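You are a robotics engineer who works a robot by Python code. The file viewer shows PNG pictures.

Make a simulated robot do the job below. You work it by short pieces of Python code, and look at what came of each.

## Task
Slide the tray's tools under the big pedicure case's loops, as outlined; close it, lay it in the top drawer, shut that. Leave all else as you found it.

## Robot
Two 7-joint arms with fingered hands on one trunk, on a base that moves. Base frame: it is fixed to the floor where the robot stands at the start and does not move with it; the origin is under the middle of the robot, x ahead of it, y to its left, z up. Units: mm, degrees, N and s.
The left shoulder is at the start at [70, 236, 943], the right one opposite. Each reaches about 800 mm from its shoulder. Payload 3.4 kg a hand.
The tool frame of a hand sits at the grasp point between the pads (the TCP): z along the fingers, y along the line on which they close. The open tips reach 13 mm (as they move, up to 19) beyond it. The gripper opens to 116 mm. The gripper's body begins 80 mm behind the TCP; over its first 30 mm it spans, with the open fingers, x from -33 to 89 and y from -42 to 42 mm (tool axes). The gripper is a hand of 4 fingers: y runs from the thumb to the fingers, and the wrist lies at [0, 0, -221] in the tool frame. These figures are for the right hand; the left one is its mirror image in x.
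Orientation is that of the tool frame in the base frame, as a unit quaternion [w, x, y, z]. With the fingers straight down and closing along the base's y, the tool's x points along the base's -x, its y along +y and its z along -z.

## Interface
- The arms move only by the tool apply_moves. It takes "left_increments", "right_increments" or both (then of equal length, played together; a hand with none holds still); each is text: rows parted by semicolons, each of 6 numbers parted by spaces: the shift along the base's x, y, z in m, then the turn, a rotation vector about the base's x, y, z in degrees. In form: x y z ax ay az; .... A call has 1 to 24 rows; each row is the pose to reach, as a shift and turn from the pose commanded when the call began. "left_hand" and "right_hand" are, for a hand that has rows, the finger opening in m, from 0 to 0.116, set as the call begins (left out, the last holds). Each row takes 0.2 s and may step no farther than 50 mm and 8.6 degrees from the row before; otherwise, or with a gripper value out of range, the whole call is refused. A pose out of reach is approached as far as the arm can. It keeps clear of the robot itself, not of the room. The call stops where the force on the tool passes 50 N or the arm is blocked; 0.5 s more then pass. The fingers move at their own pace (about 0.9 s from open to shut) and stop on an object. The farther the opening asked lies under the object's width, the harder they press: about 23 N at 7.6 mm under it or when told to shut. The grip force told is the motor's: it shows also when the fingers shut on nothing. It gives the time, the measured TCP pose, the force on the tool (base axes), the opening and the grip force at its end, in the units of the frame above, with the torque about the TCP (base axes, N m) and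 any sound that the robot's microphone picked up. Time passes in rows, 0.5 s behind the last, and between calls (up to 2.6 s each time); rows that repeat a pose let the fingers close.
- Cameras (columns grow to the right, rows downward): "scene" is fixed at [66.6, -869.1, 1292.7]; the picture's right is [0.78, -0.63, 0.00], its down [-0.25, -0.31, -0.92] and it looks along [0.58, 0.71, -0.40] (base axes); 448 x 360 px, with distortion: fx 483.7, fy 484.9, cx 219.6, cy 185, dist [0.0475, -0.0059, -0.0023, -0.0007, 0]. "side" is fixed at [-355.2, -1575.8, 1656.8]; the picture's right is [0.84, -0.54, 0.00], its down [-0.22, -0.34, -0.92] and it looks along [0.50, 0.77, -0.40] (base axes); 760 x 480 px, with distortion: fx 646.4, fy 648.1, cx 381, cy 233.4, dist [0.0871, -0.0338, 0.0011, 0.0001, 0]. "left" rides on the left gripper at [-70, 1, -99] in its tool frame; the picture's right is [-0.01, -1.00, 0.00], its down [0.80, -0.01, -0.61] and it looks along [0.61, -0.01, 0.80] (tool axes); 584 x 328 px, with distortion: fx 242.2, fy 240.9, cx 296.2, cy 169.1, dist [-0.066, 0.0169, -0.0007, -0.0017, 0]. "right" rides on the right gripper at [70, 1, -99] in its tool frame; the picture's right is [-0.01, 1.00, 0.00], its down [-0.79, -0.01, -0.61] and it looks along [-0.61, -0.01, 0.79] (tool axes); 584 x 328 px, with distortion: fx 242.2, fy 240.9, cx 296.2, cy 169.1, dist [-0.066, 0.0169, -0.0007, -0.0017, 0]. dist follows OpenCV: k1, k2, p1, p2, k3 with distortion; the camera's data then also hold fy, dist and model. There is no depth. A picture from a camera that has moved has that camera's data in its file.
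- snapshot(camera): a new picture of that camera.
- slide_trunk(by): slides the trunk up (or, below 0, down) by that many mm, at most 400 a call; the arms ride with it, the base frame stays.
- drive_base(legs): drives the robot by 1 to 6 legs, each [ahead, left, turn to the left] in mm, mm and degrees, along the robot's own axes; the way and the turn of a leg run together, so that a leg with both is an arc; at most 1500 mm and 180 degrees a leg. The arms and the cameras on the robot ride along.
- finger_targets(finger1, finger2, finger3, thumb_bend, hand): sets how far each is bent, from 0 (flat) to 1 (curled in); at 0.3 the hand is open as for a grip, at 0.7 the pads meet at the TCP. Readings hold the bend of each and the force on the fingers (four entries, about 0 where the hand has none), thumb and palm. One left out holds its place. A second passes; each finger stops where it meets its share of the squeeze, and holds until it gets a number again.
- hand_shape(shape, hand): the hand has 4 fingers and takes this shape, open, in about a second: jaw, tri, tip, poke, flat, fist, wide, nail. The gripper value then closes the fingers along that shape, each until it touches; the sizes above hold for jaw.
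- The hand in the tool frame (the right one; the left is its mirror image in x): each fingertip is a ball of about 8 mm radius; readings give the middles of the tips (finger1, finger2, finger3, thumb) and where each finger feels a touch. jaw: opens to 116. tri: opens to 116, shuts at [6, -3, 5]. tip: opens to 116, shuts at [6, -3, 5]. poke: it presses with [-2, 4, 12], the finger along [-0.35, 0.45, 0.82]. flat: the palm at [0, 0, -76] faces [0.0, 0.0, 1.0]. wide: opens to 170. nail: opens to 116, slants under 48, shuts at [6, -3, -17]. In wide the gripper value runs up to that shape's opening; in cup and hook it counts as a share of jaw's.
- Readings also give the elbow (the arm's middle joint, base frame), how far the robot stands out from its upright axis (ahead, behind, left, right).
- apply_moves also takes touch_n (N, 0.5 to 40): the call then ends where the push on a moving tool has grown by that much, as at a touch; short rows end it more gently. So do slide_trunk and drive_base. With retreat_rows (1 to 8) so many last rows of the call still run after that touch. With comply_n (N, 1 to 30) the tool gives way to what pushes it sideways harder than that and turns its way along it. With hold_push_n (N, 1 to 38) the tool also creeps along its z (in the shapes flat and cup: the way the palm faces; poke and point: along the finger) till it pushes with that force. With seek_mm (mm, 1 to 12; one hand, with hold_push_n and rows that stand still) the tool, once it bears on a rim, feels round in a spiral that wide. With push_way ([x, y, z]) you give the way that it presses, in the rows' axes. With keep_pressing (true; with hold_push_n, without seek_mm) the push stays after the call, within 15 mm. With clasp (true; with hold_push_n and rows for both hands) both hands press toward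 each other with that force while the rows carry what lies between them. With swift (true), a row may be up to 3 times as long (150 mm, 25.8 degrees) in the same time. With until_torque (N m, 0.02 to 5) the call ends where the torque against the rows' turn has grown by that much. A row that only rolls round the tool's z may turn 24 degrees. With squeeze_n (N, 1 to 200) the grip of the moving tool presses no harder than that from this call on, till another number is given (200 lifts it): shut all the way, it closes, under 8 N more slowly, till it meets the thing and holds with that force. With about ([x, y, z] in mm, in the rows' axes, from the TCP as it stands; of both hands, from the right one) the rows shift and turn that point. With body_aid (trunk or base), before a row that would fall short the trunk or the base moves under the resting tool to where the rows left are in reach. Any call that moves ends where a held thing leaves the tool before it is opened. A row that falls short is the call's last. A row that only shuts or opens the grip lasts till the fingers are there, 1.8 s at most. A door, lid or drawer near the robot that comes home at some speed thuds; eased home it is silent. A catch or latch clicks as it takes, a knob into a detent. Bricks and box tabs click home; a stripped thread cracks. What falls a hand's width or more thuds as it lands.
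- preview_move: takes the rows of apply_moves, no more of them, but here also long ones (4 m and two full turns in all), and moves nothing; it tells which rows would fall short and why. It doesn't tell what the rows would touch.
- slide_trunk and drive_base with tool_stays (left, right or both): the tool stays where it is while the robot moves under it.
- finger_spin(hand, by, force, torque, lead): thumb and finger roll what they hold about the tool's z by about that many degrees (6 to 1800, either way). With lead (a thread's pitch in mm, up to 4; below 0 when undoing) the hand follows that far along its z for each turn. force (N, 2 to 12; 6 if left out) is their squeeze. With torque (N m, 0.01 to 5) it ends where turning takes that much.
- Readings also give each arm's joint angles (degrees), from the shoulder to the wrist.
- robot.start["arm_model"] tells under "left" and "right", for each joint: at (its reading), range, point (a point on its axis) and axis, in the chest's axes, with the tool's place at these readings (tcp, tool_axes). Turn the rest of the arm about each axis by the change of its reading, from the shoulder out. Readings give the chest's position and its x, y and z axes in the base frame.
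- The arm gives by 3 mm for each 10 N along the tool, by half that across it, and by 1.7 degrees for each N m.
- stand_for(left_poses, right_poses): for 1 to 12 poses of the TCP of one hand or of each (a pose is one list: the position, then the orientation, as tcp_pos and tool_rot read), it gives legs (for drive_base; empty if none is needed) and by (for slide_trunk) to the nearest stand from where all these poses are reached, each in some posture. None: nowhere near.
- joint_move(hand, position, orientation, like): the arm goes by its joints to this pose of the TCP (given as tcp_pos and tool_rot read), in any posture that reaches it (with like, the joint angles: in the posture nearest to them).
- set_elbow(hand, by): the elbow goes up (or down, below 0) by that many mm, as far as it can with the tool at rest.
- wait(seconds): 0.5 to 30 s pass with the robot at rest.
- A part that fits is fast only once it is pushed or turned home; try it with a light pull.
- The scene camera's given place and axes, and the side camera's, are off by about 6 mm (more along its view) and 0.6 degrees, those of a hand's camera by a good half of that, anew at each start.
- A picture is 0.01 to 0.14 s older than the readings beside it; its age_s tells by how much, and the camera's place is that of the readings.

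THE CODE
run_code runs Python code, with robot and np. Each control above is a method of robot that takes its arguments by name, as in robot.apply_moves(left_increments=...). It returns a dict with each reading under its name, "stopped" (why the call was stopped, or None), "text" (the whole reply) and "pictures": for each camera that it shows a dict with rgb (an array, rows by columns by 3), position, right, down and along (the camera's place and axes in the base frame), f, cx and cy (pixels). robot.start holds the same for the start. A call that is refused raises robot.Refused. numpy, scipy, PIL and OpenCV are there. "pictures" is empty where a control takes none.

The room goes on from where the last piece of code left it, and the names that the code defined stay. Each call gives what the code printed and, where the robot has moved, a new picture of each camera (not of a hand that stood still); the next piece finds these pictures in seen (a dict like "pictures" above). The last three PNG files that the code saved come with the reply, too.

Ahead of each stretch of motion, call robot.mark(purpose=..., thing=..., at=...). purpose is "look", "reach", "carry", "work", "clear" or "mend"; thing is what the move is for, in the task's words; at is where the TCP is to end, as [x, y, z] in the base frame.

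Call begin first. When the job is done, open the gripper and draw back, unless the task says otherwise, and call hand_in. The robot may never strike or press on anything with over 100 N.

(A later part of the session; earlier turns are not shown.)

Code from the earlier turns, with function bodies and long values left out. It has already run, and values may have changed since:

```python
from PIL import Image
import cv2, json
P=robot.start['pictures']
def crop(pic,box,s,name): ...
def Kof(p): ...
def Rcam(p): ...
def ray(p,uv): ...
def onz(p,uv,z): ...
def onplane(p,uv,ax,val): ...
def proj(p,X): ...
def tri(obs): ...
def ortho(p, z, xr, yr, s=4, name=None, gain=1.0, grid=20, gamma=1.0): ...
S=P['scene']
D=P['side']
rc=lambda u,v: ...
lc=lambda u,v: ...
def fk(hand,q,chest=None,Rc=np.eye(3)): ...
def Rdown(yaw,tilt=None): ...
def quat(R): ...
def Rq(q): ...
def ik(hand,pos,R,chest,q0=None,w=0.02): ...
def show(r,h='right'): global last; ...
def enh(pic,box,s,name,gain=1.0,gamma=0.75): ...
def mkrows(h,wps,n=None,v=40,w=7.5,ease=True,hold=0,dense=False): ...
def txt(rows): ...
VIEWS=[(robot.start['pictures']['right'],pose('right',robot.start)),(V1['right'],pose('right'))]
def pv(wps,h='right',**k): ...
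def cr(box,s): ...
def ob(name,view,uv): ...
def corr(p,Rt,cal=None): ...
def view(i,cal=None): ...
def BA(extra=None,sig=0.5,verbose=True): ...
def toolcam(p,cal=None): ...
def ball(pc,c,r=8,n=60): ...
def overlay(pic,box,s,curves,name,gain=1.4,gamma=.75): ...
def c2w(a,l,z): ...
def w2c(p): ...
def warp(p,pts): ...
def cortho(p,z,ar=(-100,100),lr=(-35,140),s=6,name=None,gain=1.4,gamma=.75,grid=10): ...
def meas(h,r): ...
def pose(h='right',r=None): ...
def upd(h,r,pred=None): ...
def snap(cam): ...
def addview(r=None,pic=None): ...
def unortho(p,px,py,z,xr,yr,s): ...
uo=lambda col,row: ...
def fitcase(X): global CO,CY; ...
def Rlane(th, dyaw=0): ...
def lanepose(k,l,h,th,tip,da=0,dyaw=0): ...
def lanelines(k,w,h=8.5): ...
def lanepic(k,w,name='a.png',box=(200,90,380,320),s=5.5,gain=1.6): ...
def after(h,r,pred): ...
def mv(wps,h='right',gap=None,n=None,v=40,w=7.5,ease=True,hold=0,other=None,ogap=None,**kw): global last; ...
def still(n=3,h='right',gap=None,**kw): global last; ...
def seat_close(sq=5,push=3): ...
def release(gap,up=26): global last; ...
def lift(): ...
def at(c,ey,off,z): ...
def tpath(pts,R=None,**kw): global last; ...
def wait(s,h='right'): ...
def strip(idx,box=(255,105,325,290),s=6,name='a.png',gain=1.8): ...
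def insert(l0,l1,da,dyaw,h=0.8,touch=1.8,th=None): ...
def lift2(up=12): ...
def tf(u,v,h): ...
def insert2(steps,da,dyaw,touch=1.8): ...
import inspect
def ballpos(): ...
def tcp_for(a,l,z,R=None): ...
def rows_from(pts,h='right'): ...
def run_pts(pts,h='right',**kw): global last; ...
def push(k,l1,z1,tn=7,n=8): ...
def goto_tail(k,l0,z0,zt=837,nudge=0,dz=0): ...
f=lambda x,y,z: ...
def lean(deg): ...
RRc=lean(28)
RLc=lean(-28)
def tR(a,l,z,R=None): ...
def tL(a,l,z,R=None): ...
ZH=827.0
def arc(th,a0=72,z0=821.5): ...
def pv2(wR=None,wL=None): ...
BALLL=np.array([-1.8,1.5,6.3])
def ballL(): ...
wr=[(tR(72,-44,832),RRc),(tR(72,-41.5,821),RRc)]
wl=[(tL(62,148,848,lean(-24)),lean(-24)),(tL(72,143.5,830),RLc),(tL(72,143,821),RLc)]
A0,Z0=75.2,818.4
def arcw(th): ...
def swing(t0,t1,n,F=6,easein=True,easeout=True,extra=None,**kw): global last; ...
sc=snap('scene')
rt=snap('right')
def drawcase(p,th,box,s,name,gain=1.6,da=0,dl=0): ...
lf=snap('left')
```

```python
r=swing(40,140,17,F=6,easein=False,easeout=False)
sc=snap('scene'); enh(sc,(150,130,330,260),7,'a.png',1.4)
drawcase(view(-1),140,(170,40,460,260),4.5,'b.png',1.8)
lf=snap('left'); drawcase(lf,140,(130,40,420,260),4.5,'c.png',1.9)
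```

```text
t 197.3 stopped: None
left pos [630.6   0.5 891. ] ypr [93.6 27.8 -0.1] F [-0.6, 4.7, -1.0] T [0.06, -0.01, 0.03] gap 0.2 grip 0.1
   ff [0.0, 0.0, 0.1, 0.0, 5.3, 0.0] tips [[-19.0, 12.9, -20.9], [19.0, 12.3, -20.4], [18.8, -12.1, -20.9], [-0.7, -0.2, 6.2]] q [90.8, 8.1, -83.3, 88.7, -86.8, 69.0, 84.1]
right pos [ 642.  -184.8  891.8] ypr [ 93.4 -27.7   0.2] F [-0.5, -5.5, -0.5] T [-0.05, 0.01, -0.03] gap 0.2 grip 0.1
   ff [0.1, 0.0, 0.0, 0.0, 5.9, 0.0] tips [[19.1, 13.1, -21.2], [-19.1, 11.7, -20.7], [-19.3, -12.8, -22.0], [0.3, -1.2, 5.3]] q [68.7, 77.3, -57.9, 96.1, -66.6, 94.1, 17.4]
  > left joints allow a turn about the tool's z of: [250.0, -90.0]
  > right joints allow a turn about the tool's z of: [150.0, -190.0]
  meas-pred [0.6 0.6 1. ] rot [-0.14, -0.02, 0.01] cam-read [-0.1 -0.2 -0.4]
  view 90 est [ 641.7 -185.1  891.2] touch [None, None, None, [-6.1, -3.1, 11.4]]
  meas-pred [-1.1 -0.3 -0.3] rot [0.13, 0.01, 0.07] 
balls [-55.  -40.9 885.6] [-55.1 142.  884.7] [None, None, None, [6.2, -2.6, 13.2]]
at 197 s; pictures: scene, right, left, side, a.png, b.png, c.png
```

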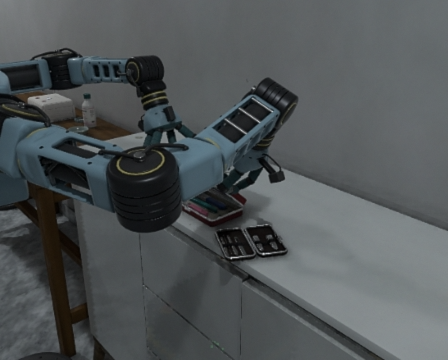

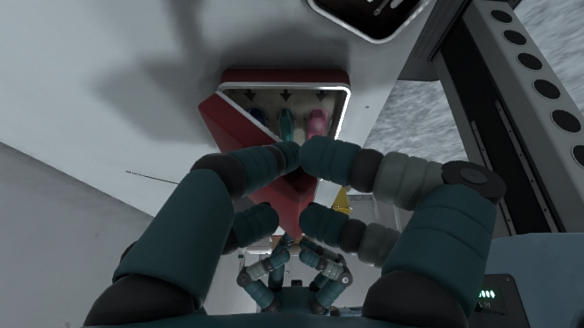

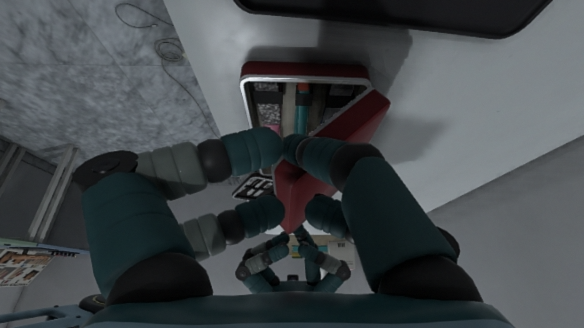

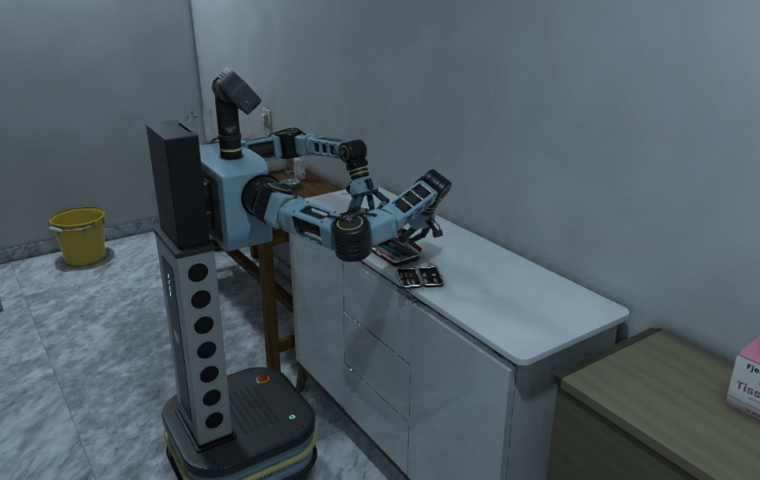

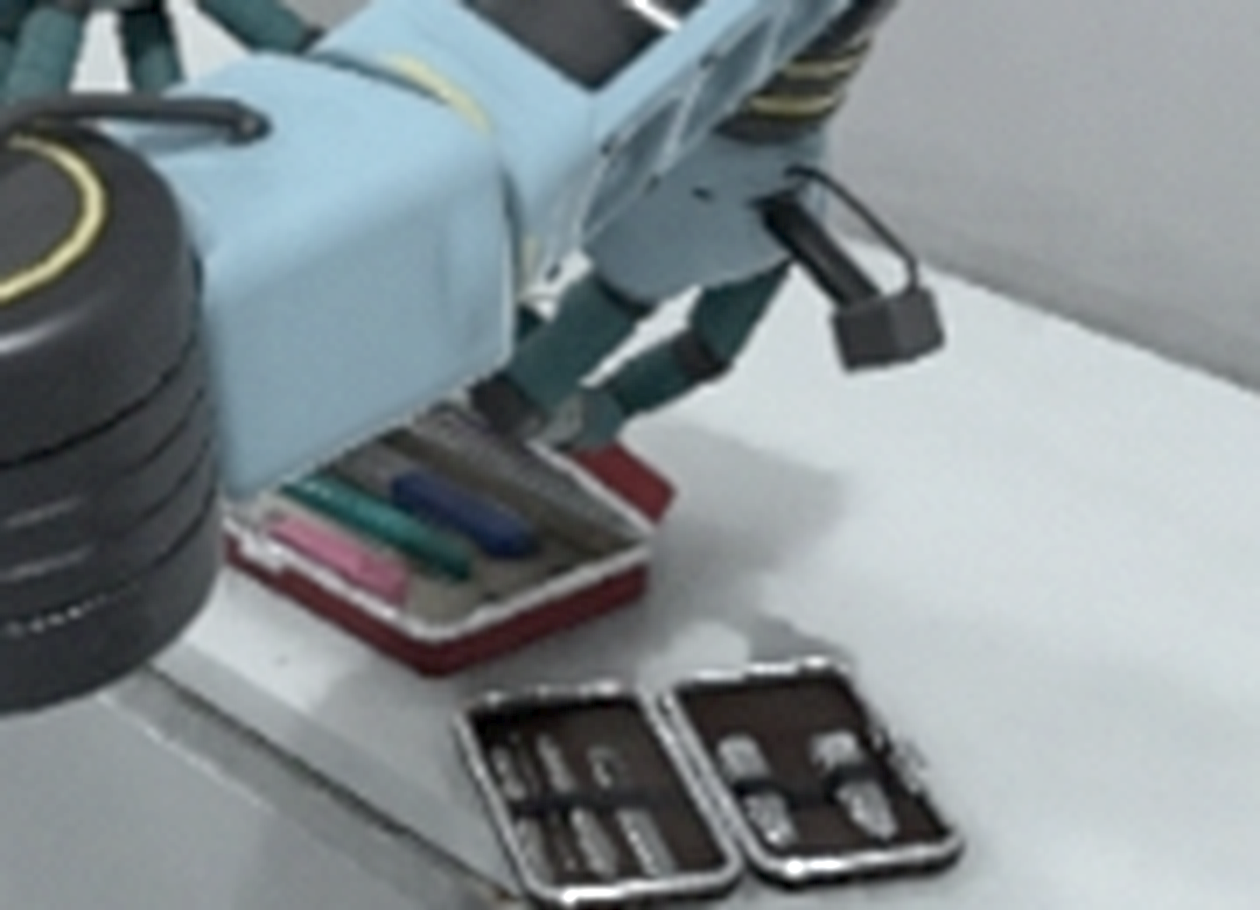

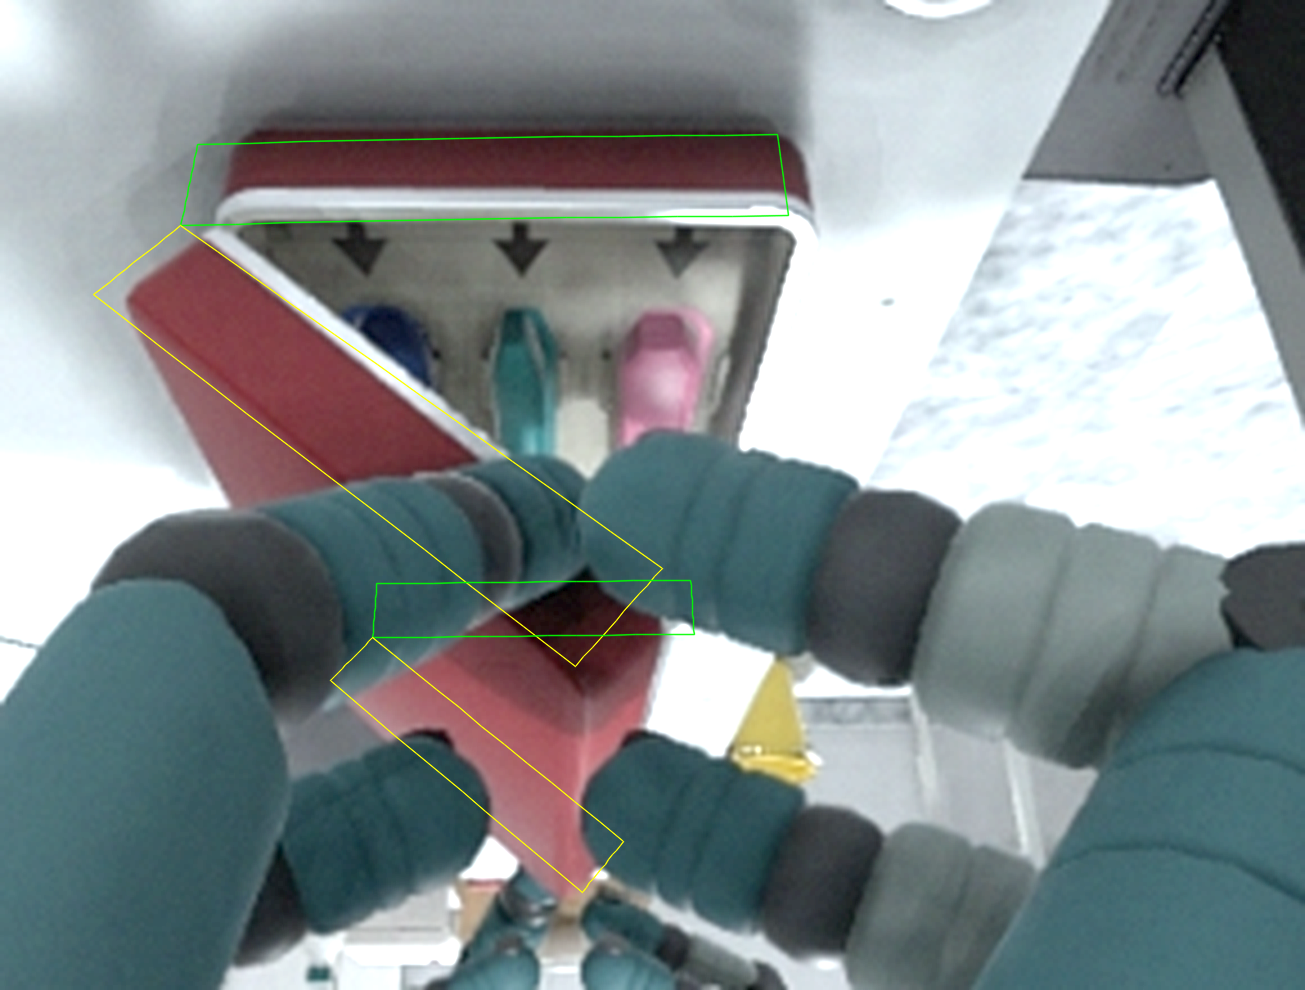

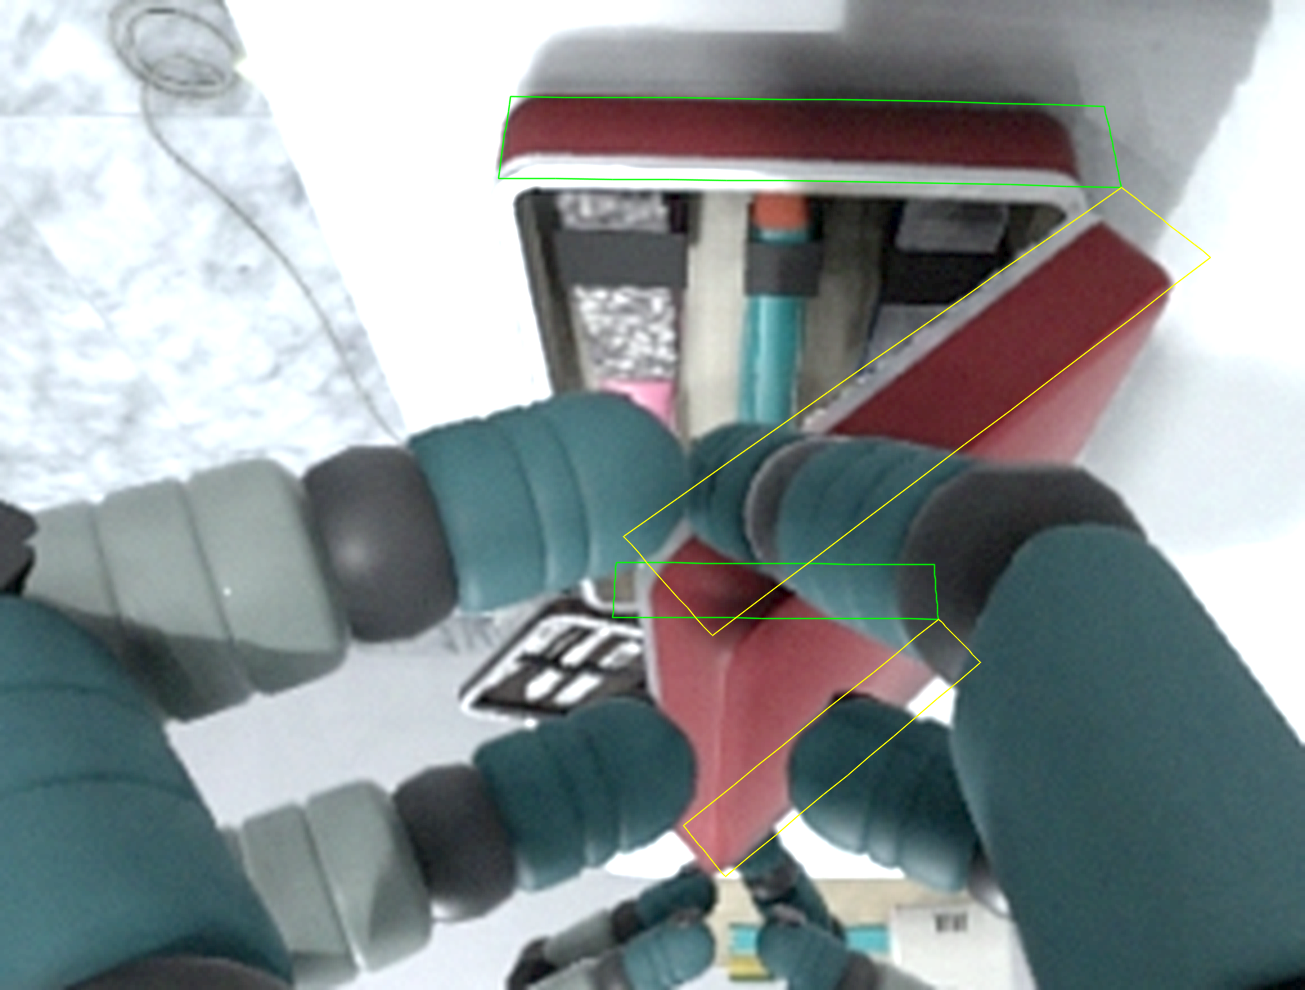

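```python
r=swing(140,180,10,F=6,easein=False,easeout=True)
sc=snap('scene'); enh(sc,(150,130,330,260),7,'a.png',1.4)
drawcase(view(-1),180,(170,80,460,280),4.5,'b.png',1.8,da=-4.5)
lf=snap('left'); drawcase(lf,180,(130,80,420,280),4.5,'c.png',1.9,da=-4.5)
print(r['text'][-600:])
```

```text
t 200.0 stopped: None
left pos [609.   -0.9 844.3] ypr [93.8 27.7  0.1] F [0.5, 6.5, -1.4] T [0.07, 0.0, 0.08] gap 0.2 grip 0.2
   ff [0.0, 0.0, 0.1, 0.0, 6.9, 0.1] tips [[-19.0, 12.9, -20.9], [19.0, 12.3, -20.4], [18.8, -12.1, -20.9], [-1.6, -0.7, 6.8]] q [87.1, 9.3, -87.7, 94.4, -92.3, 64.3, 88.8]
right pos [ 618.1 -185.5  843.3] ypr [ 93.3 -27.7   0.3] F [0.7, -6.4, 0.6] T [-0.05, -0.03, -0.05] gap 0.2 grip 0.0
   ff [0.0, 0.1, 0.0, 0.1, 6.9, 0.0] tips [[19.1, 13.1, -21.2], [-19.1, 11.7, -20.7], [-19.3, -12.8, -22.0], [0.9, 0.8, 5.9]] q [62.1, 83.5, -60.7, 102.4, -65.9, 85.3, 13.9]
  > left joints allow a turn about the tool's z of: [260.0, -80.0]
  > right joints allow a turn about the tool's z of: [150.0, -180.0]
  > heard: click
  meas-pred [-1.1  0.9 -0.7] rot [-0.06, 0.15, 0.04] cam-read [-1.2 -0.4  1.8]
  view 91 est [ 618.  -186.   844.5] touch [None, None, None, [-5.3, -2.1, 12.5]]
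  meas-pred [ 1.  -0.1 -0.5] rot [0.22, 0.19, 0.06] 
balls [-78.7 -40.3 838.9] [-77.6 141.9 838.1] [None, None, None, [5.6, -3.6, 12.7]]
-19.1, 11.7, -20.7], [-19.3, -12.8, -22.0], [0.9, 0.8, 5.9]]
right_touch: [-, -, -, [-5.3, -2.1, 12.5]]
right_joint angles: [62.1, 83.5, -60.7, 102.4, -65.9, 85.3, 13.9]
right_elbow: [324.2, -351.7, 1033.5]
left joints allow a turn about the tool's z of: [260.0, -80.0]
right joints allow a turn about the tool's z of: [150.0, -180.0]
trunk travel left (down, up): [-549.0, 391.0]
robot x, y, heading: [200.2, 151.6, -0.2]
stands out: [489.0, 263.0, 305.0, 567.0]
chest position: [202.7, 150.8, 1045.2]
chest axes: [[1.0, -0.0017, -0.0027], [0.0017, 1.0, 0.0018], [0.0026, -0.0018, 1.0]]
heard: click
at 200 s; pictures: scene, right, left, side, a.png, b.png, c.png
```

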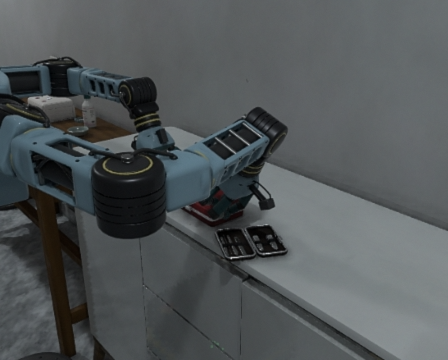

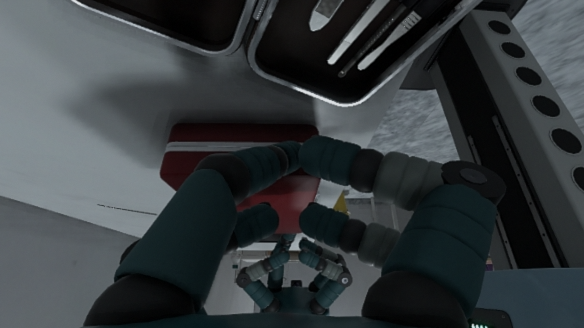

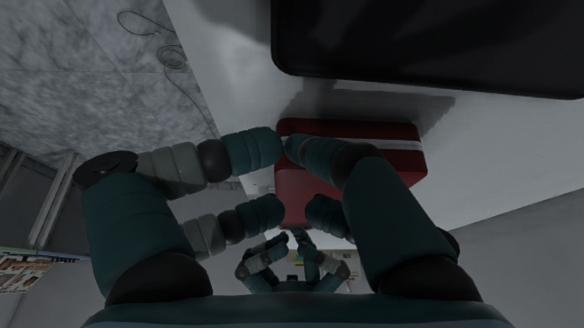

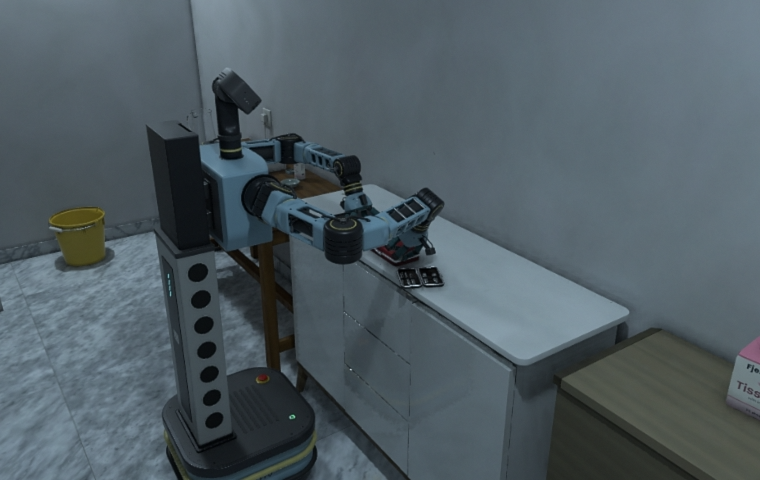

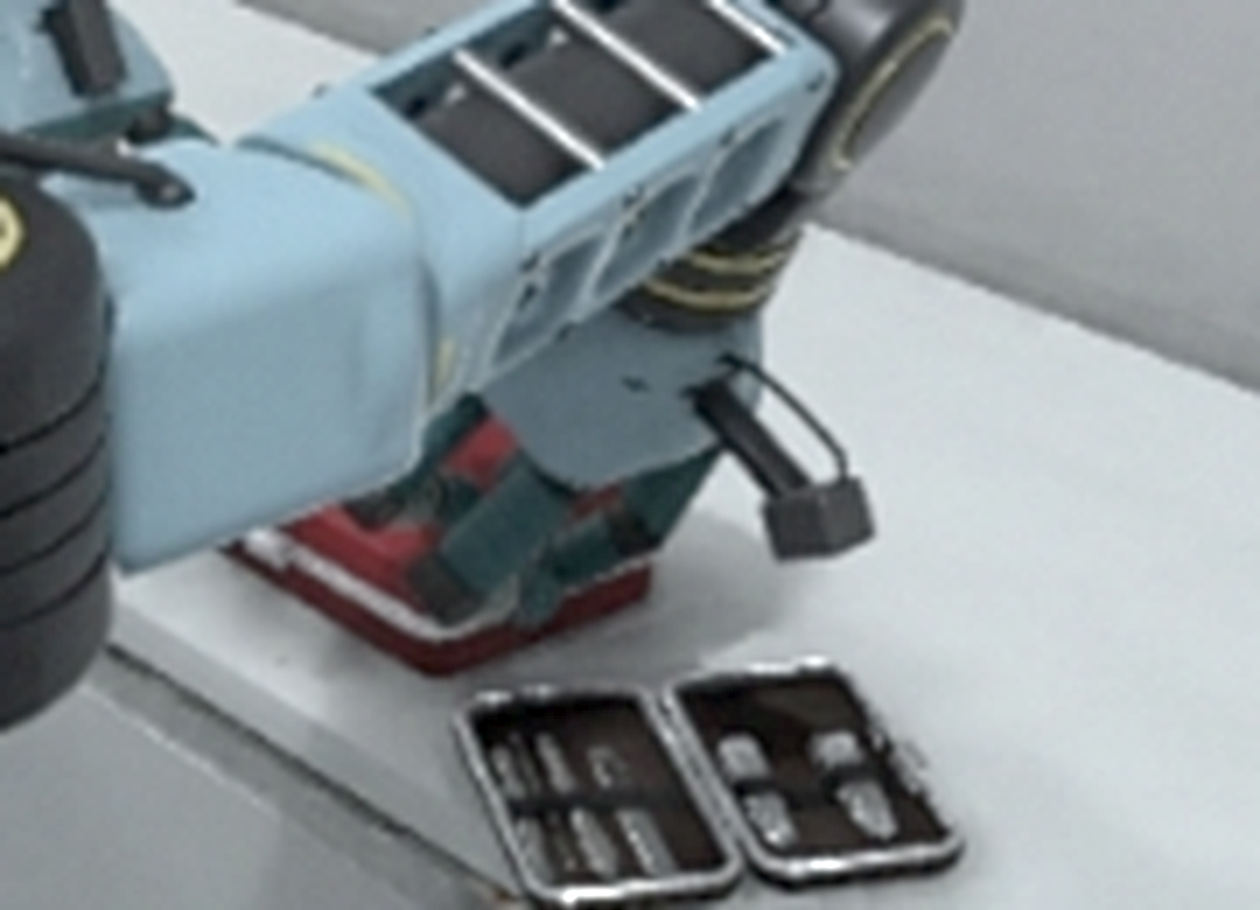

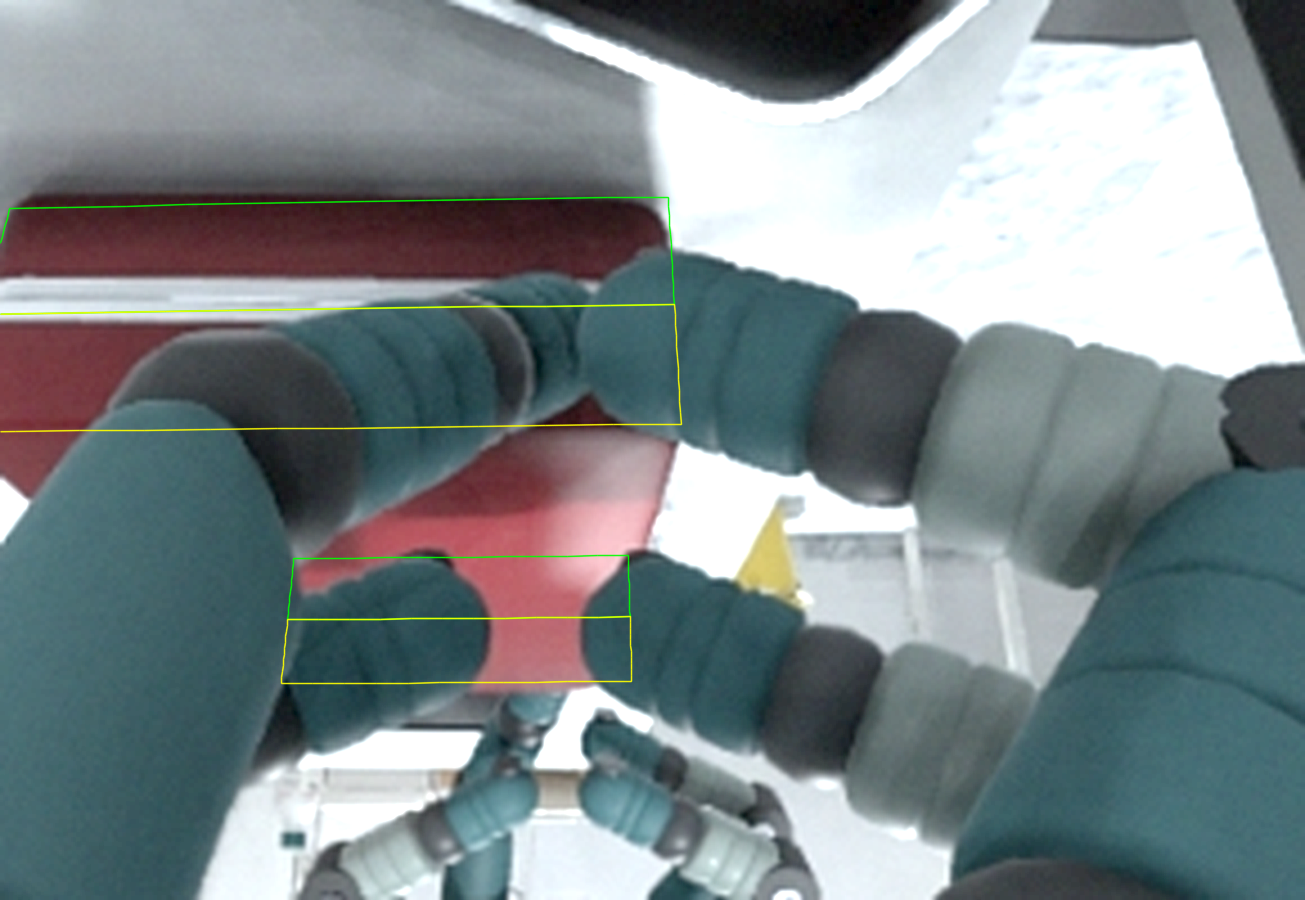

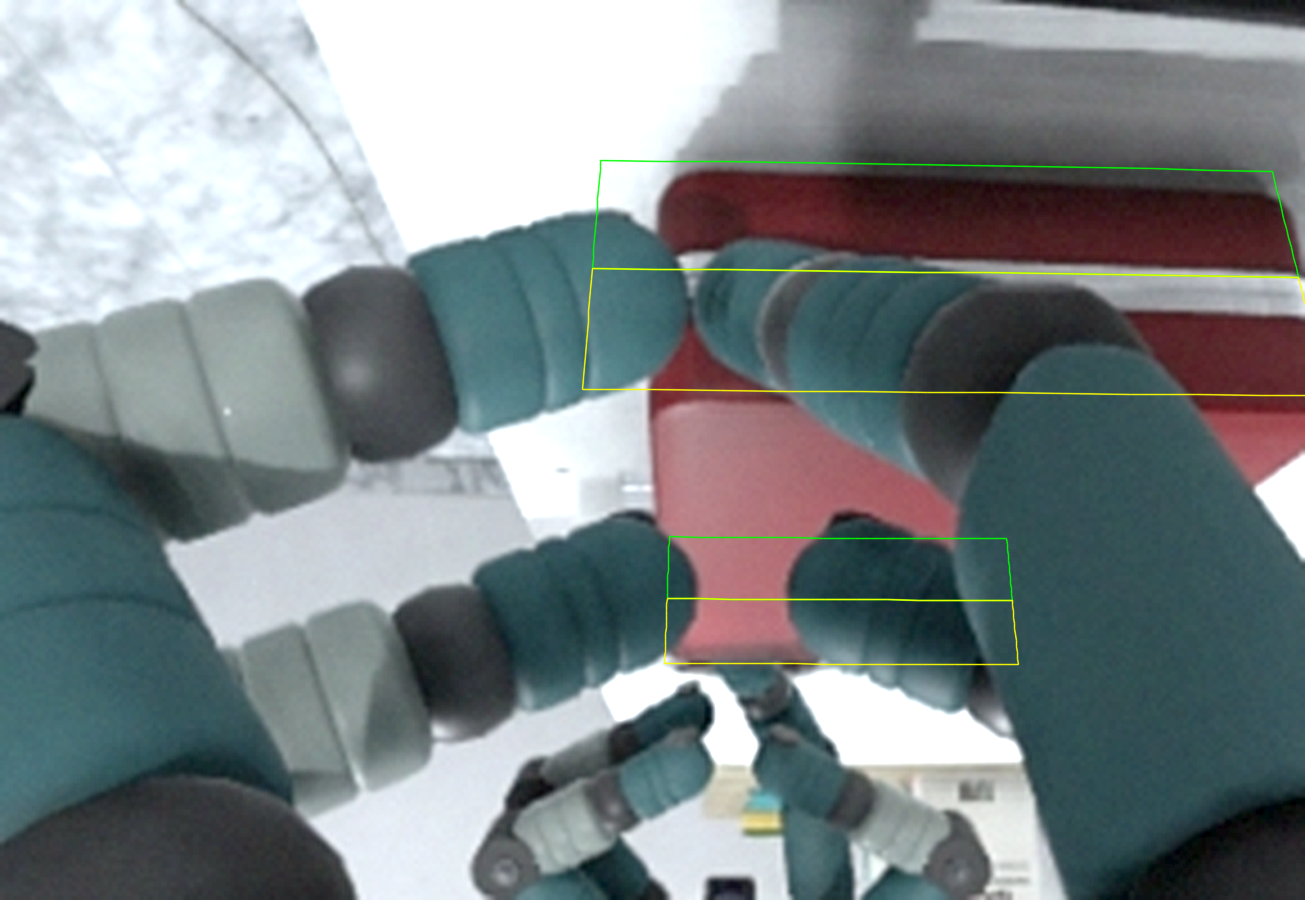

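```python
sc=snap('scene'); sd=snap('side')
acc=[snap('scene')['rgb'].astype(float) for _ in range(6)]; scm=np.mean(acc,0).astype(np.uint8)
acc=[snap('side')['rgb'].astype(float) for _ in range(6)]; sdm=np.mean(acc,0).astype(np.uint8)
enh(scm,(110,190,330,360),6,'a.png',1.7,1.0)
enh(sdm,(280,220,540,480),4.5,'b.png',1.7,1.0)
print(type(P),type(S),type(D), P.keys() if isinstance(P,dict) else None)
```

```text
<class 'dict'> <class 'dict'> <class 'dict'> dict_keys(['scene', 'right', 'left', 'side'])
at 200 s; pictures: a.png, b.png
```

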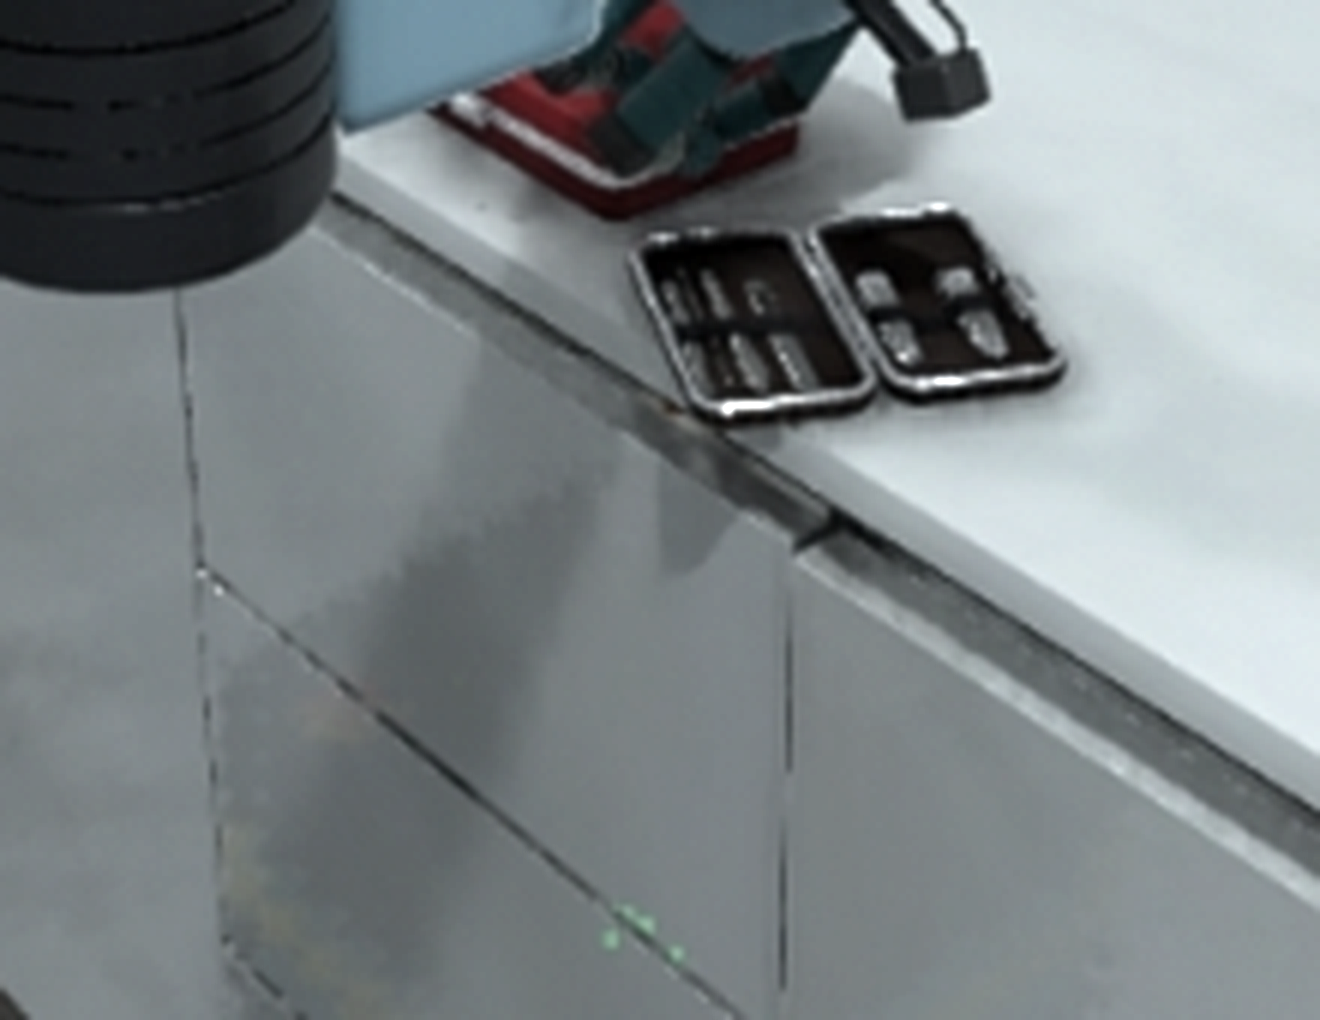

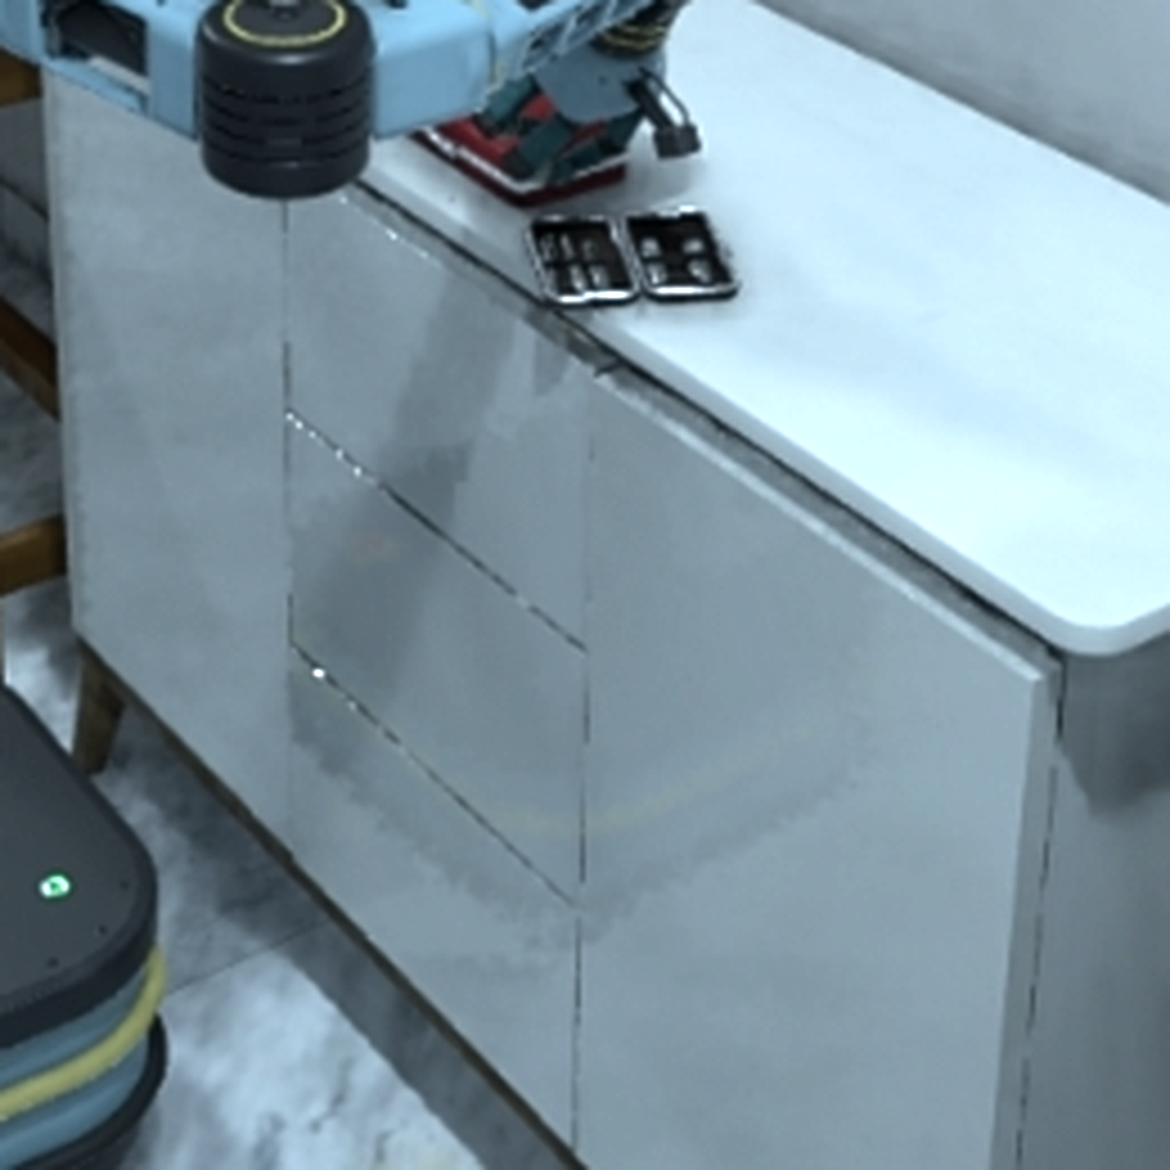

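```python
enh(P['scene'],(120,190,280,310),8,'a.png',1.8,1.0)
enh(P['side'],(320,230,450,330),10,'b.png',1.8,1.0)
# table front edge from calibrated right views
for i in (85,86,90):
    p=view(i); print(i,p['position'].round(0))
ortho(view(90),810,(500,720),(-330,120),s=3,name='c.png',gain=1.3)
```

```text
85 [ 620. -231.  936.]
86 [ 618. -208.  936.]
90 [ 643. -295.  945.]
at 200 s; pictures: a.png, b.png, c.png
```

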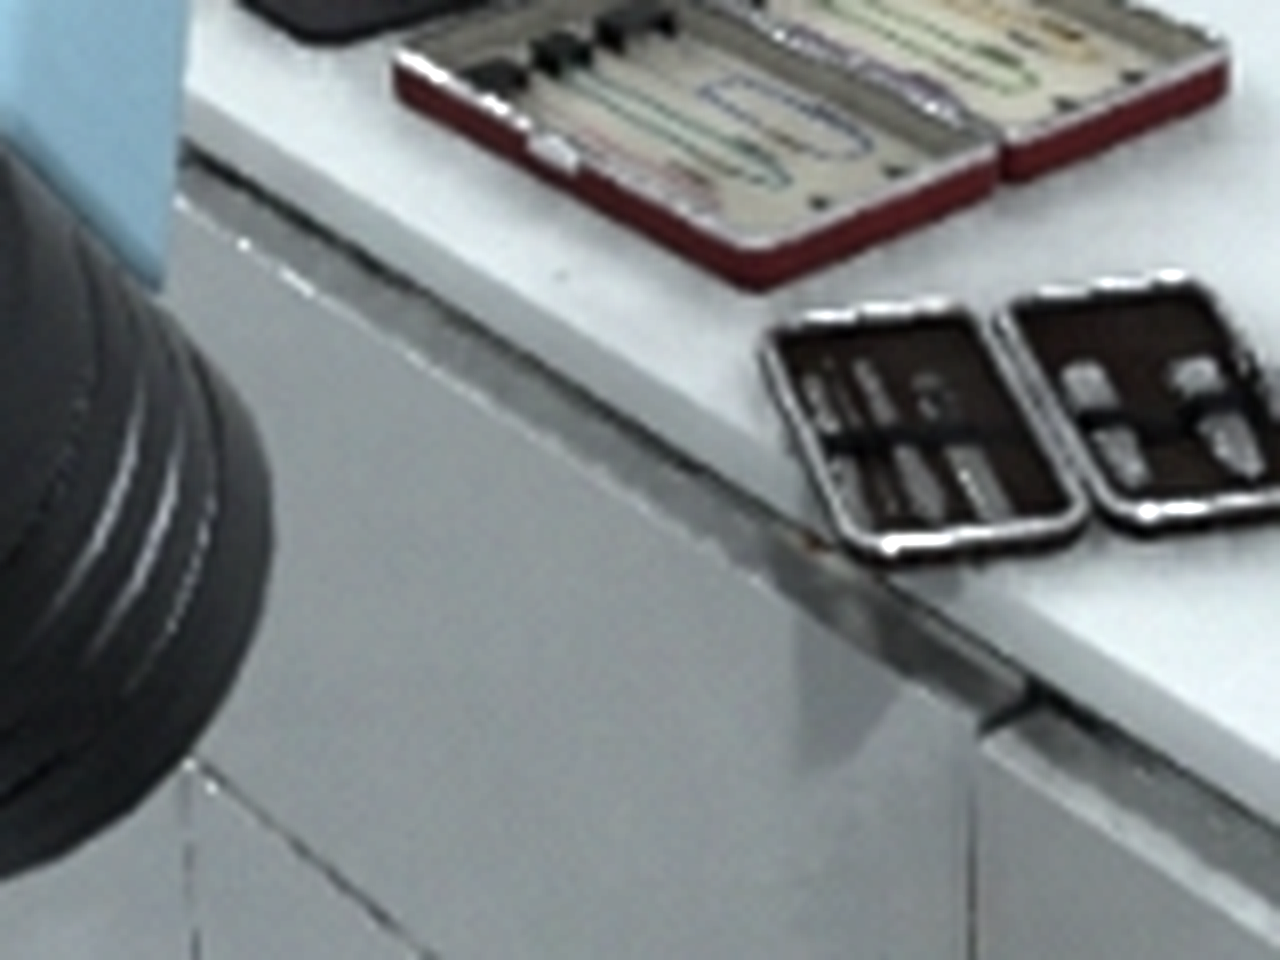

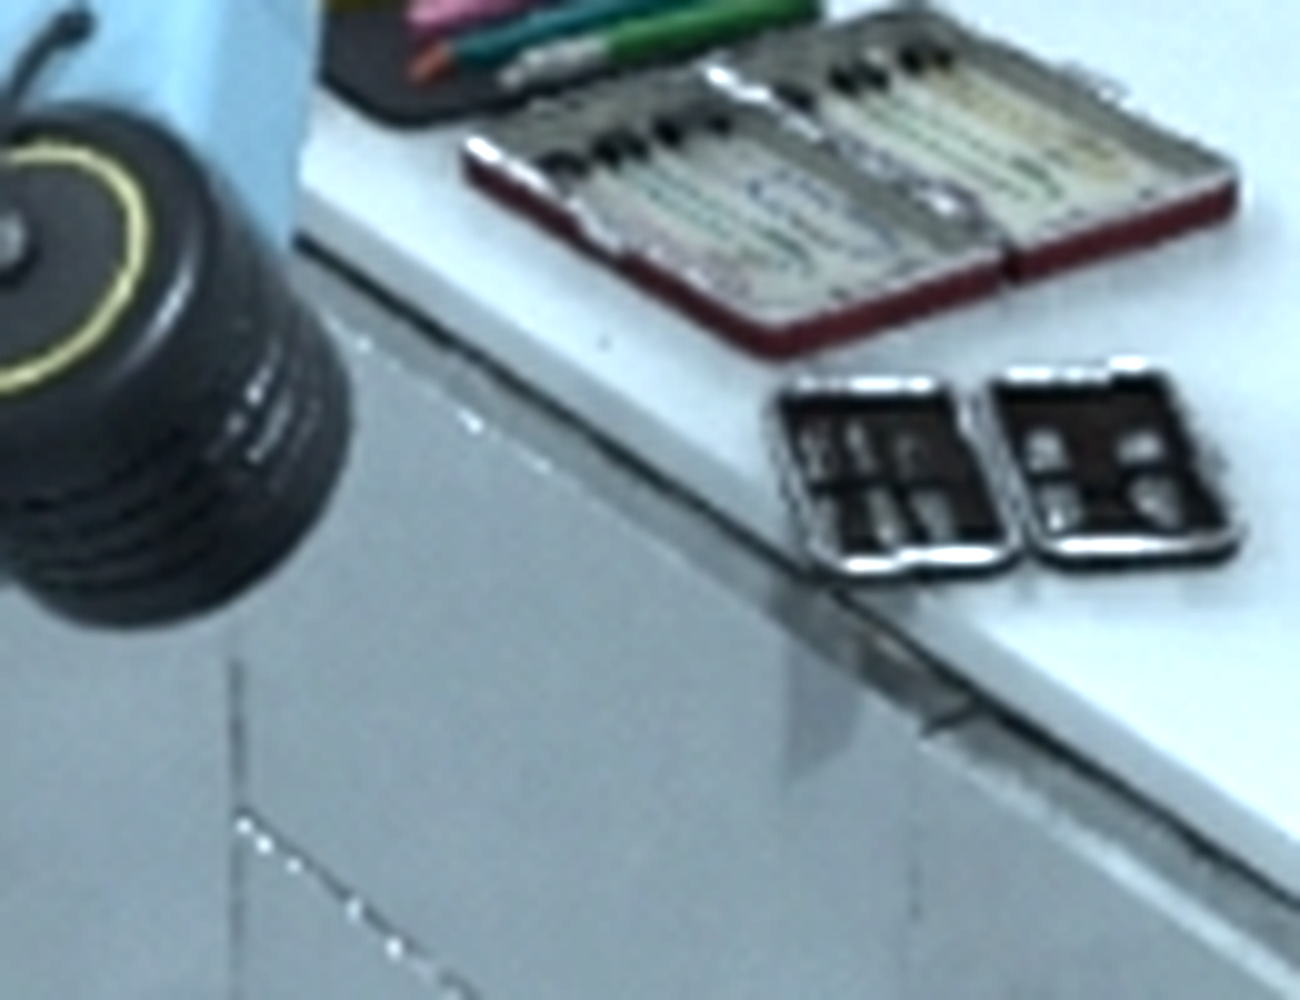

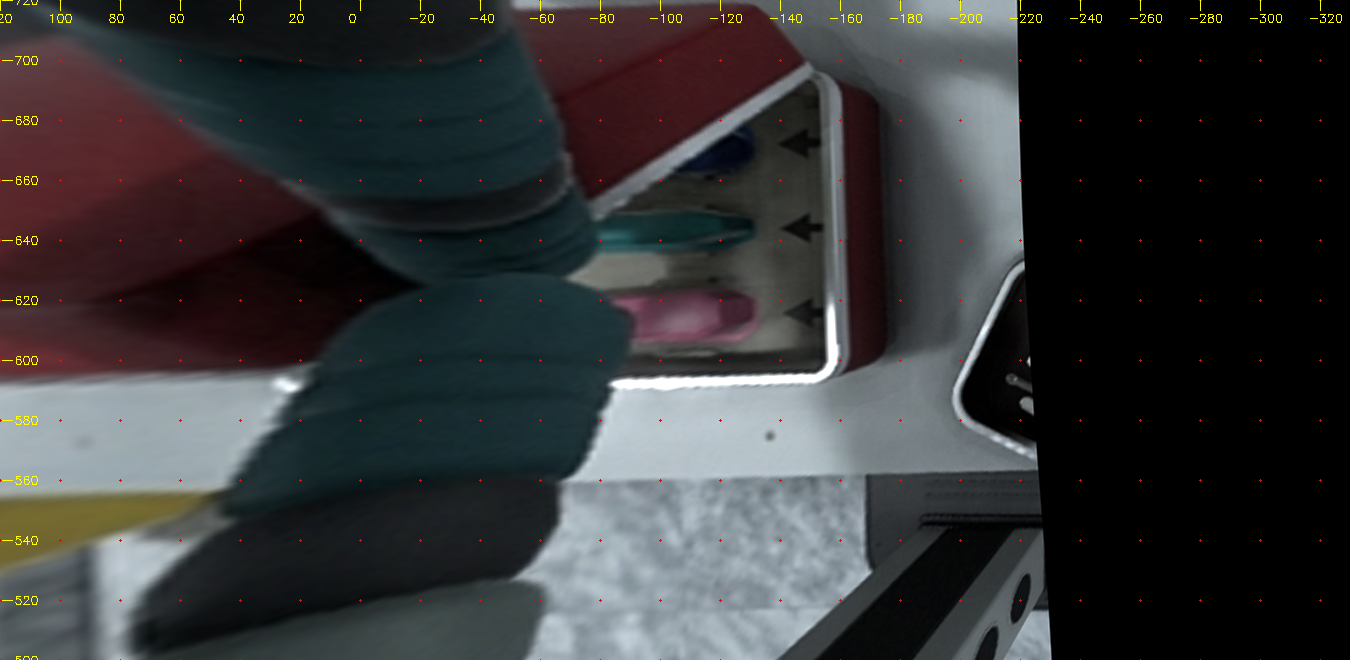

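```python
ps=P['scene']; g=lambda x,y:(120+x/8-.5,190+y/8-.5)
print('slab top edge',onz(ps,g(190,98),810),onz(ps,g(700,418),810),onz(ps,g(1280,778),810))
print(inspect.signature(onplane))
for z in (795,792,790,787,785,782):
    print(z,'dark',onz(ps,g(190,150),z),onz(ps,g(1030,682),z),'front top',onz(ps,g(178,200),z),onz(ps,g(980,738),z))
pd=P['side']; g2=lambda x,y:(320+x/10-.5,230+y/10-.5)
print('slab top edge',onz(pd,g2(305,185),810),onz(pd,g2(1300,842),810))
for z in (792,787,782):
    print(z,'dark',onz(pd,g2(300,238),z),onz(pd,g2(975,700),z),'front top',onz(pd,g2(360,342),z),onz(pd,g2(920,738),z))
print('case corner check',onz(ps,g(755,292),810), c2w(-91,-30.5-2.3,810))
```

```text
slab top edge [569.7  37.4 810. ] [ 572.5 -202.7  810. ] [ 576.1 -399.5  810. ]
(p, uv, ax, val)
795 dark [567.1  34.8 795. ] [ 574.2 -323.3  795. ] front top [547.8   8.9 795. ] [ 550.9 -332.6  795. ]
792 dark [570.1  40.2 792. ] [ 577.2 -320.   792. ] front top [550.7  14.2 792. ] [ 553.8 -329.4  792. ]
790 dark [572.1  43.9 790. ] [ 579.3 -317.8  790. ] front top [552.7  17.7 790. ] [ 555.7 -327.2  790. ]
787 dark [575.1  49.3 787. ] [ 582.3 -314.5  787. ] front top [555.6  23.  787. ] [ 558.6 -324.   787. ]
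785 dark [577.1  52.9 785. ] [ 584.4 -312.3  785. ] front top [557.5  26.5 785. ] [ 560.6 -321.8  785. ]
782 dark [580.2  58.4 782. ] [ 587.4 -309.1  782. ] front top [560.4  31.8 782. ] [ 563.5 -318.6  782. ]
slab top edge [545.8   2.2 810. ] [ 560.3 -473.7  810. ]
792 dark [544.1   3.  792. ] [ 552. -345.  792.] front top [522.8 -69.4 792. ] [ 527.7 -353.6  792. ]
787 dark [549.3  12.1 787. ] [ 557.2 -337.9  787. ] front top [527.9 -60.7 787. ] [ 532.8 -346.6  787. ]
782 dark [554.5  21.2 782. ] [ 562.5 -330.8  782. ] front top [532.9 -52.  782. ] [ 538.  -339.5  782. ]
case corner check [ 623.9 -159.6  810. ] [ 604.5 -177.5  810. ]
at 200 s; pictures: none, as the robot has not moved
```

```python
c=[(i,VIEWS[i][0]['position'].round(0).tolist()) for i in range(len(VIEWS)) if VIEWS[i][0]['position'][0]<640]
print(c)
enh(view(86),(330,0,470,200),6,'a.png',1.3)
for k in ('left','right'): print(k,P[k]['position'],P[k]['along'])
enh(P['side'],(470,300,620,480),6,'b.png',1.8,1.0)
enh(P['side'],(270,170,370,300),8,'c.png',1.8,1.0)
```

```text
[(0, [294.0, -192.0, 1036.0]), (1, [493.0, -42.0, 1035.0]), (3, [575.0, 117.0, 959.0]), (4, [576.0, 118.0, 932.0]), (5, [576.0, 117.0, 928.0]), (6, [577.0, 118.0, 931.0]), (7, [579.0, 117.0, 942.0]), (8, [577.0, 118.0, 943.0]), (9, [576.0, 120.0, 912.0]), (10, [577.0, 121.0, 909.0]), (11, [576.0, 120.0, 904.0]), (12, [576.0, 120.0, 935.0]), (27, [565.0, 237.0, 909.0]), (28, [565.0, 238.0, 905.0]), (29, [565.0, 237.0, 905.0]), (30, [565.0, 237.0, 903.0]), (31, [566.0, 237.0, 917.0]), (32, [567.0, 237.0, 925.0]), (33, [593.0, 58.0, 945.0]), (34, [582.0, 104.0, 913.0]), (35, [579.0, 114.0, 904.0]), (36, [579.0, 114.0, 904.0]), (37, [578.0, 116.0, 903.0]), (38, [579.0, 116.0, 911.0]), (39, [579.0, 116.0, 911.0]), (44, [595.0, 80.0, 915.0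]), (45, [595.0, 91.0, 905.0]), (46, [595.0, 92.0, 905.0]), (47, [595.0, 93.0, 903.0]), (48, [594.0, 92.0, 912.0]), (49, [594.0, 92.0, 913.0]), (50, [624.0, -194.0, 936.0]), (51, [625.0, -194.0, 931.0]), (52, [625.0, -193.0, 929.0]), (53, [625.0, -194.0, 928.0]), (54, [622.0, -183.0, 927.0]), (85, [625.0, -228.0, 936.0]), (86, [622.0, -205.0, 936.0]), (91, [624.0, -294.0, 900.0])]
left [ 640.9  154.1 1052.9] [-0.6 -0.  -0.8]
right [ 293.6 -192.5 1036.3] [ 0.6 -0.  -0.8]
at 200 s; pictures: a.png, b.png, c.png
```

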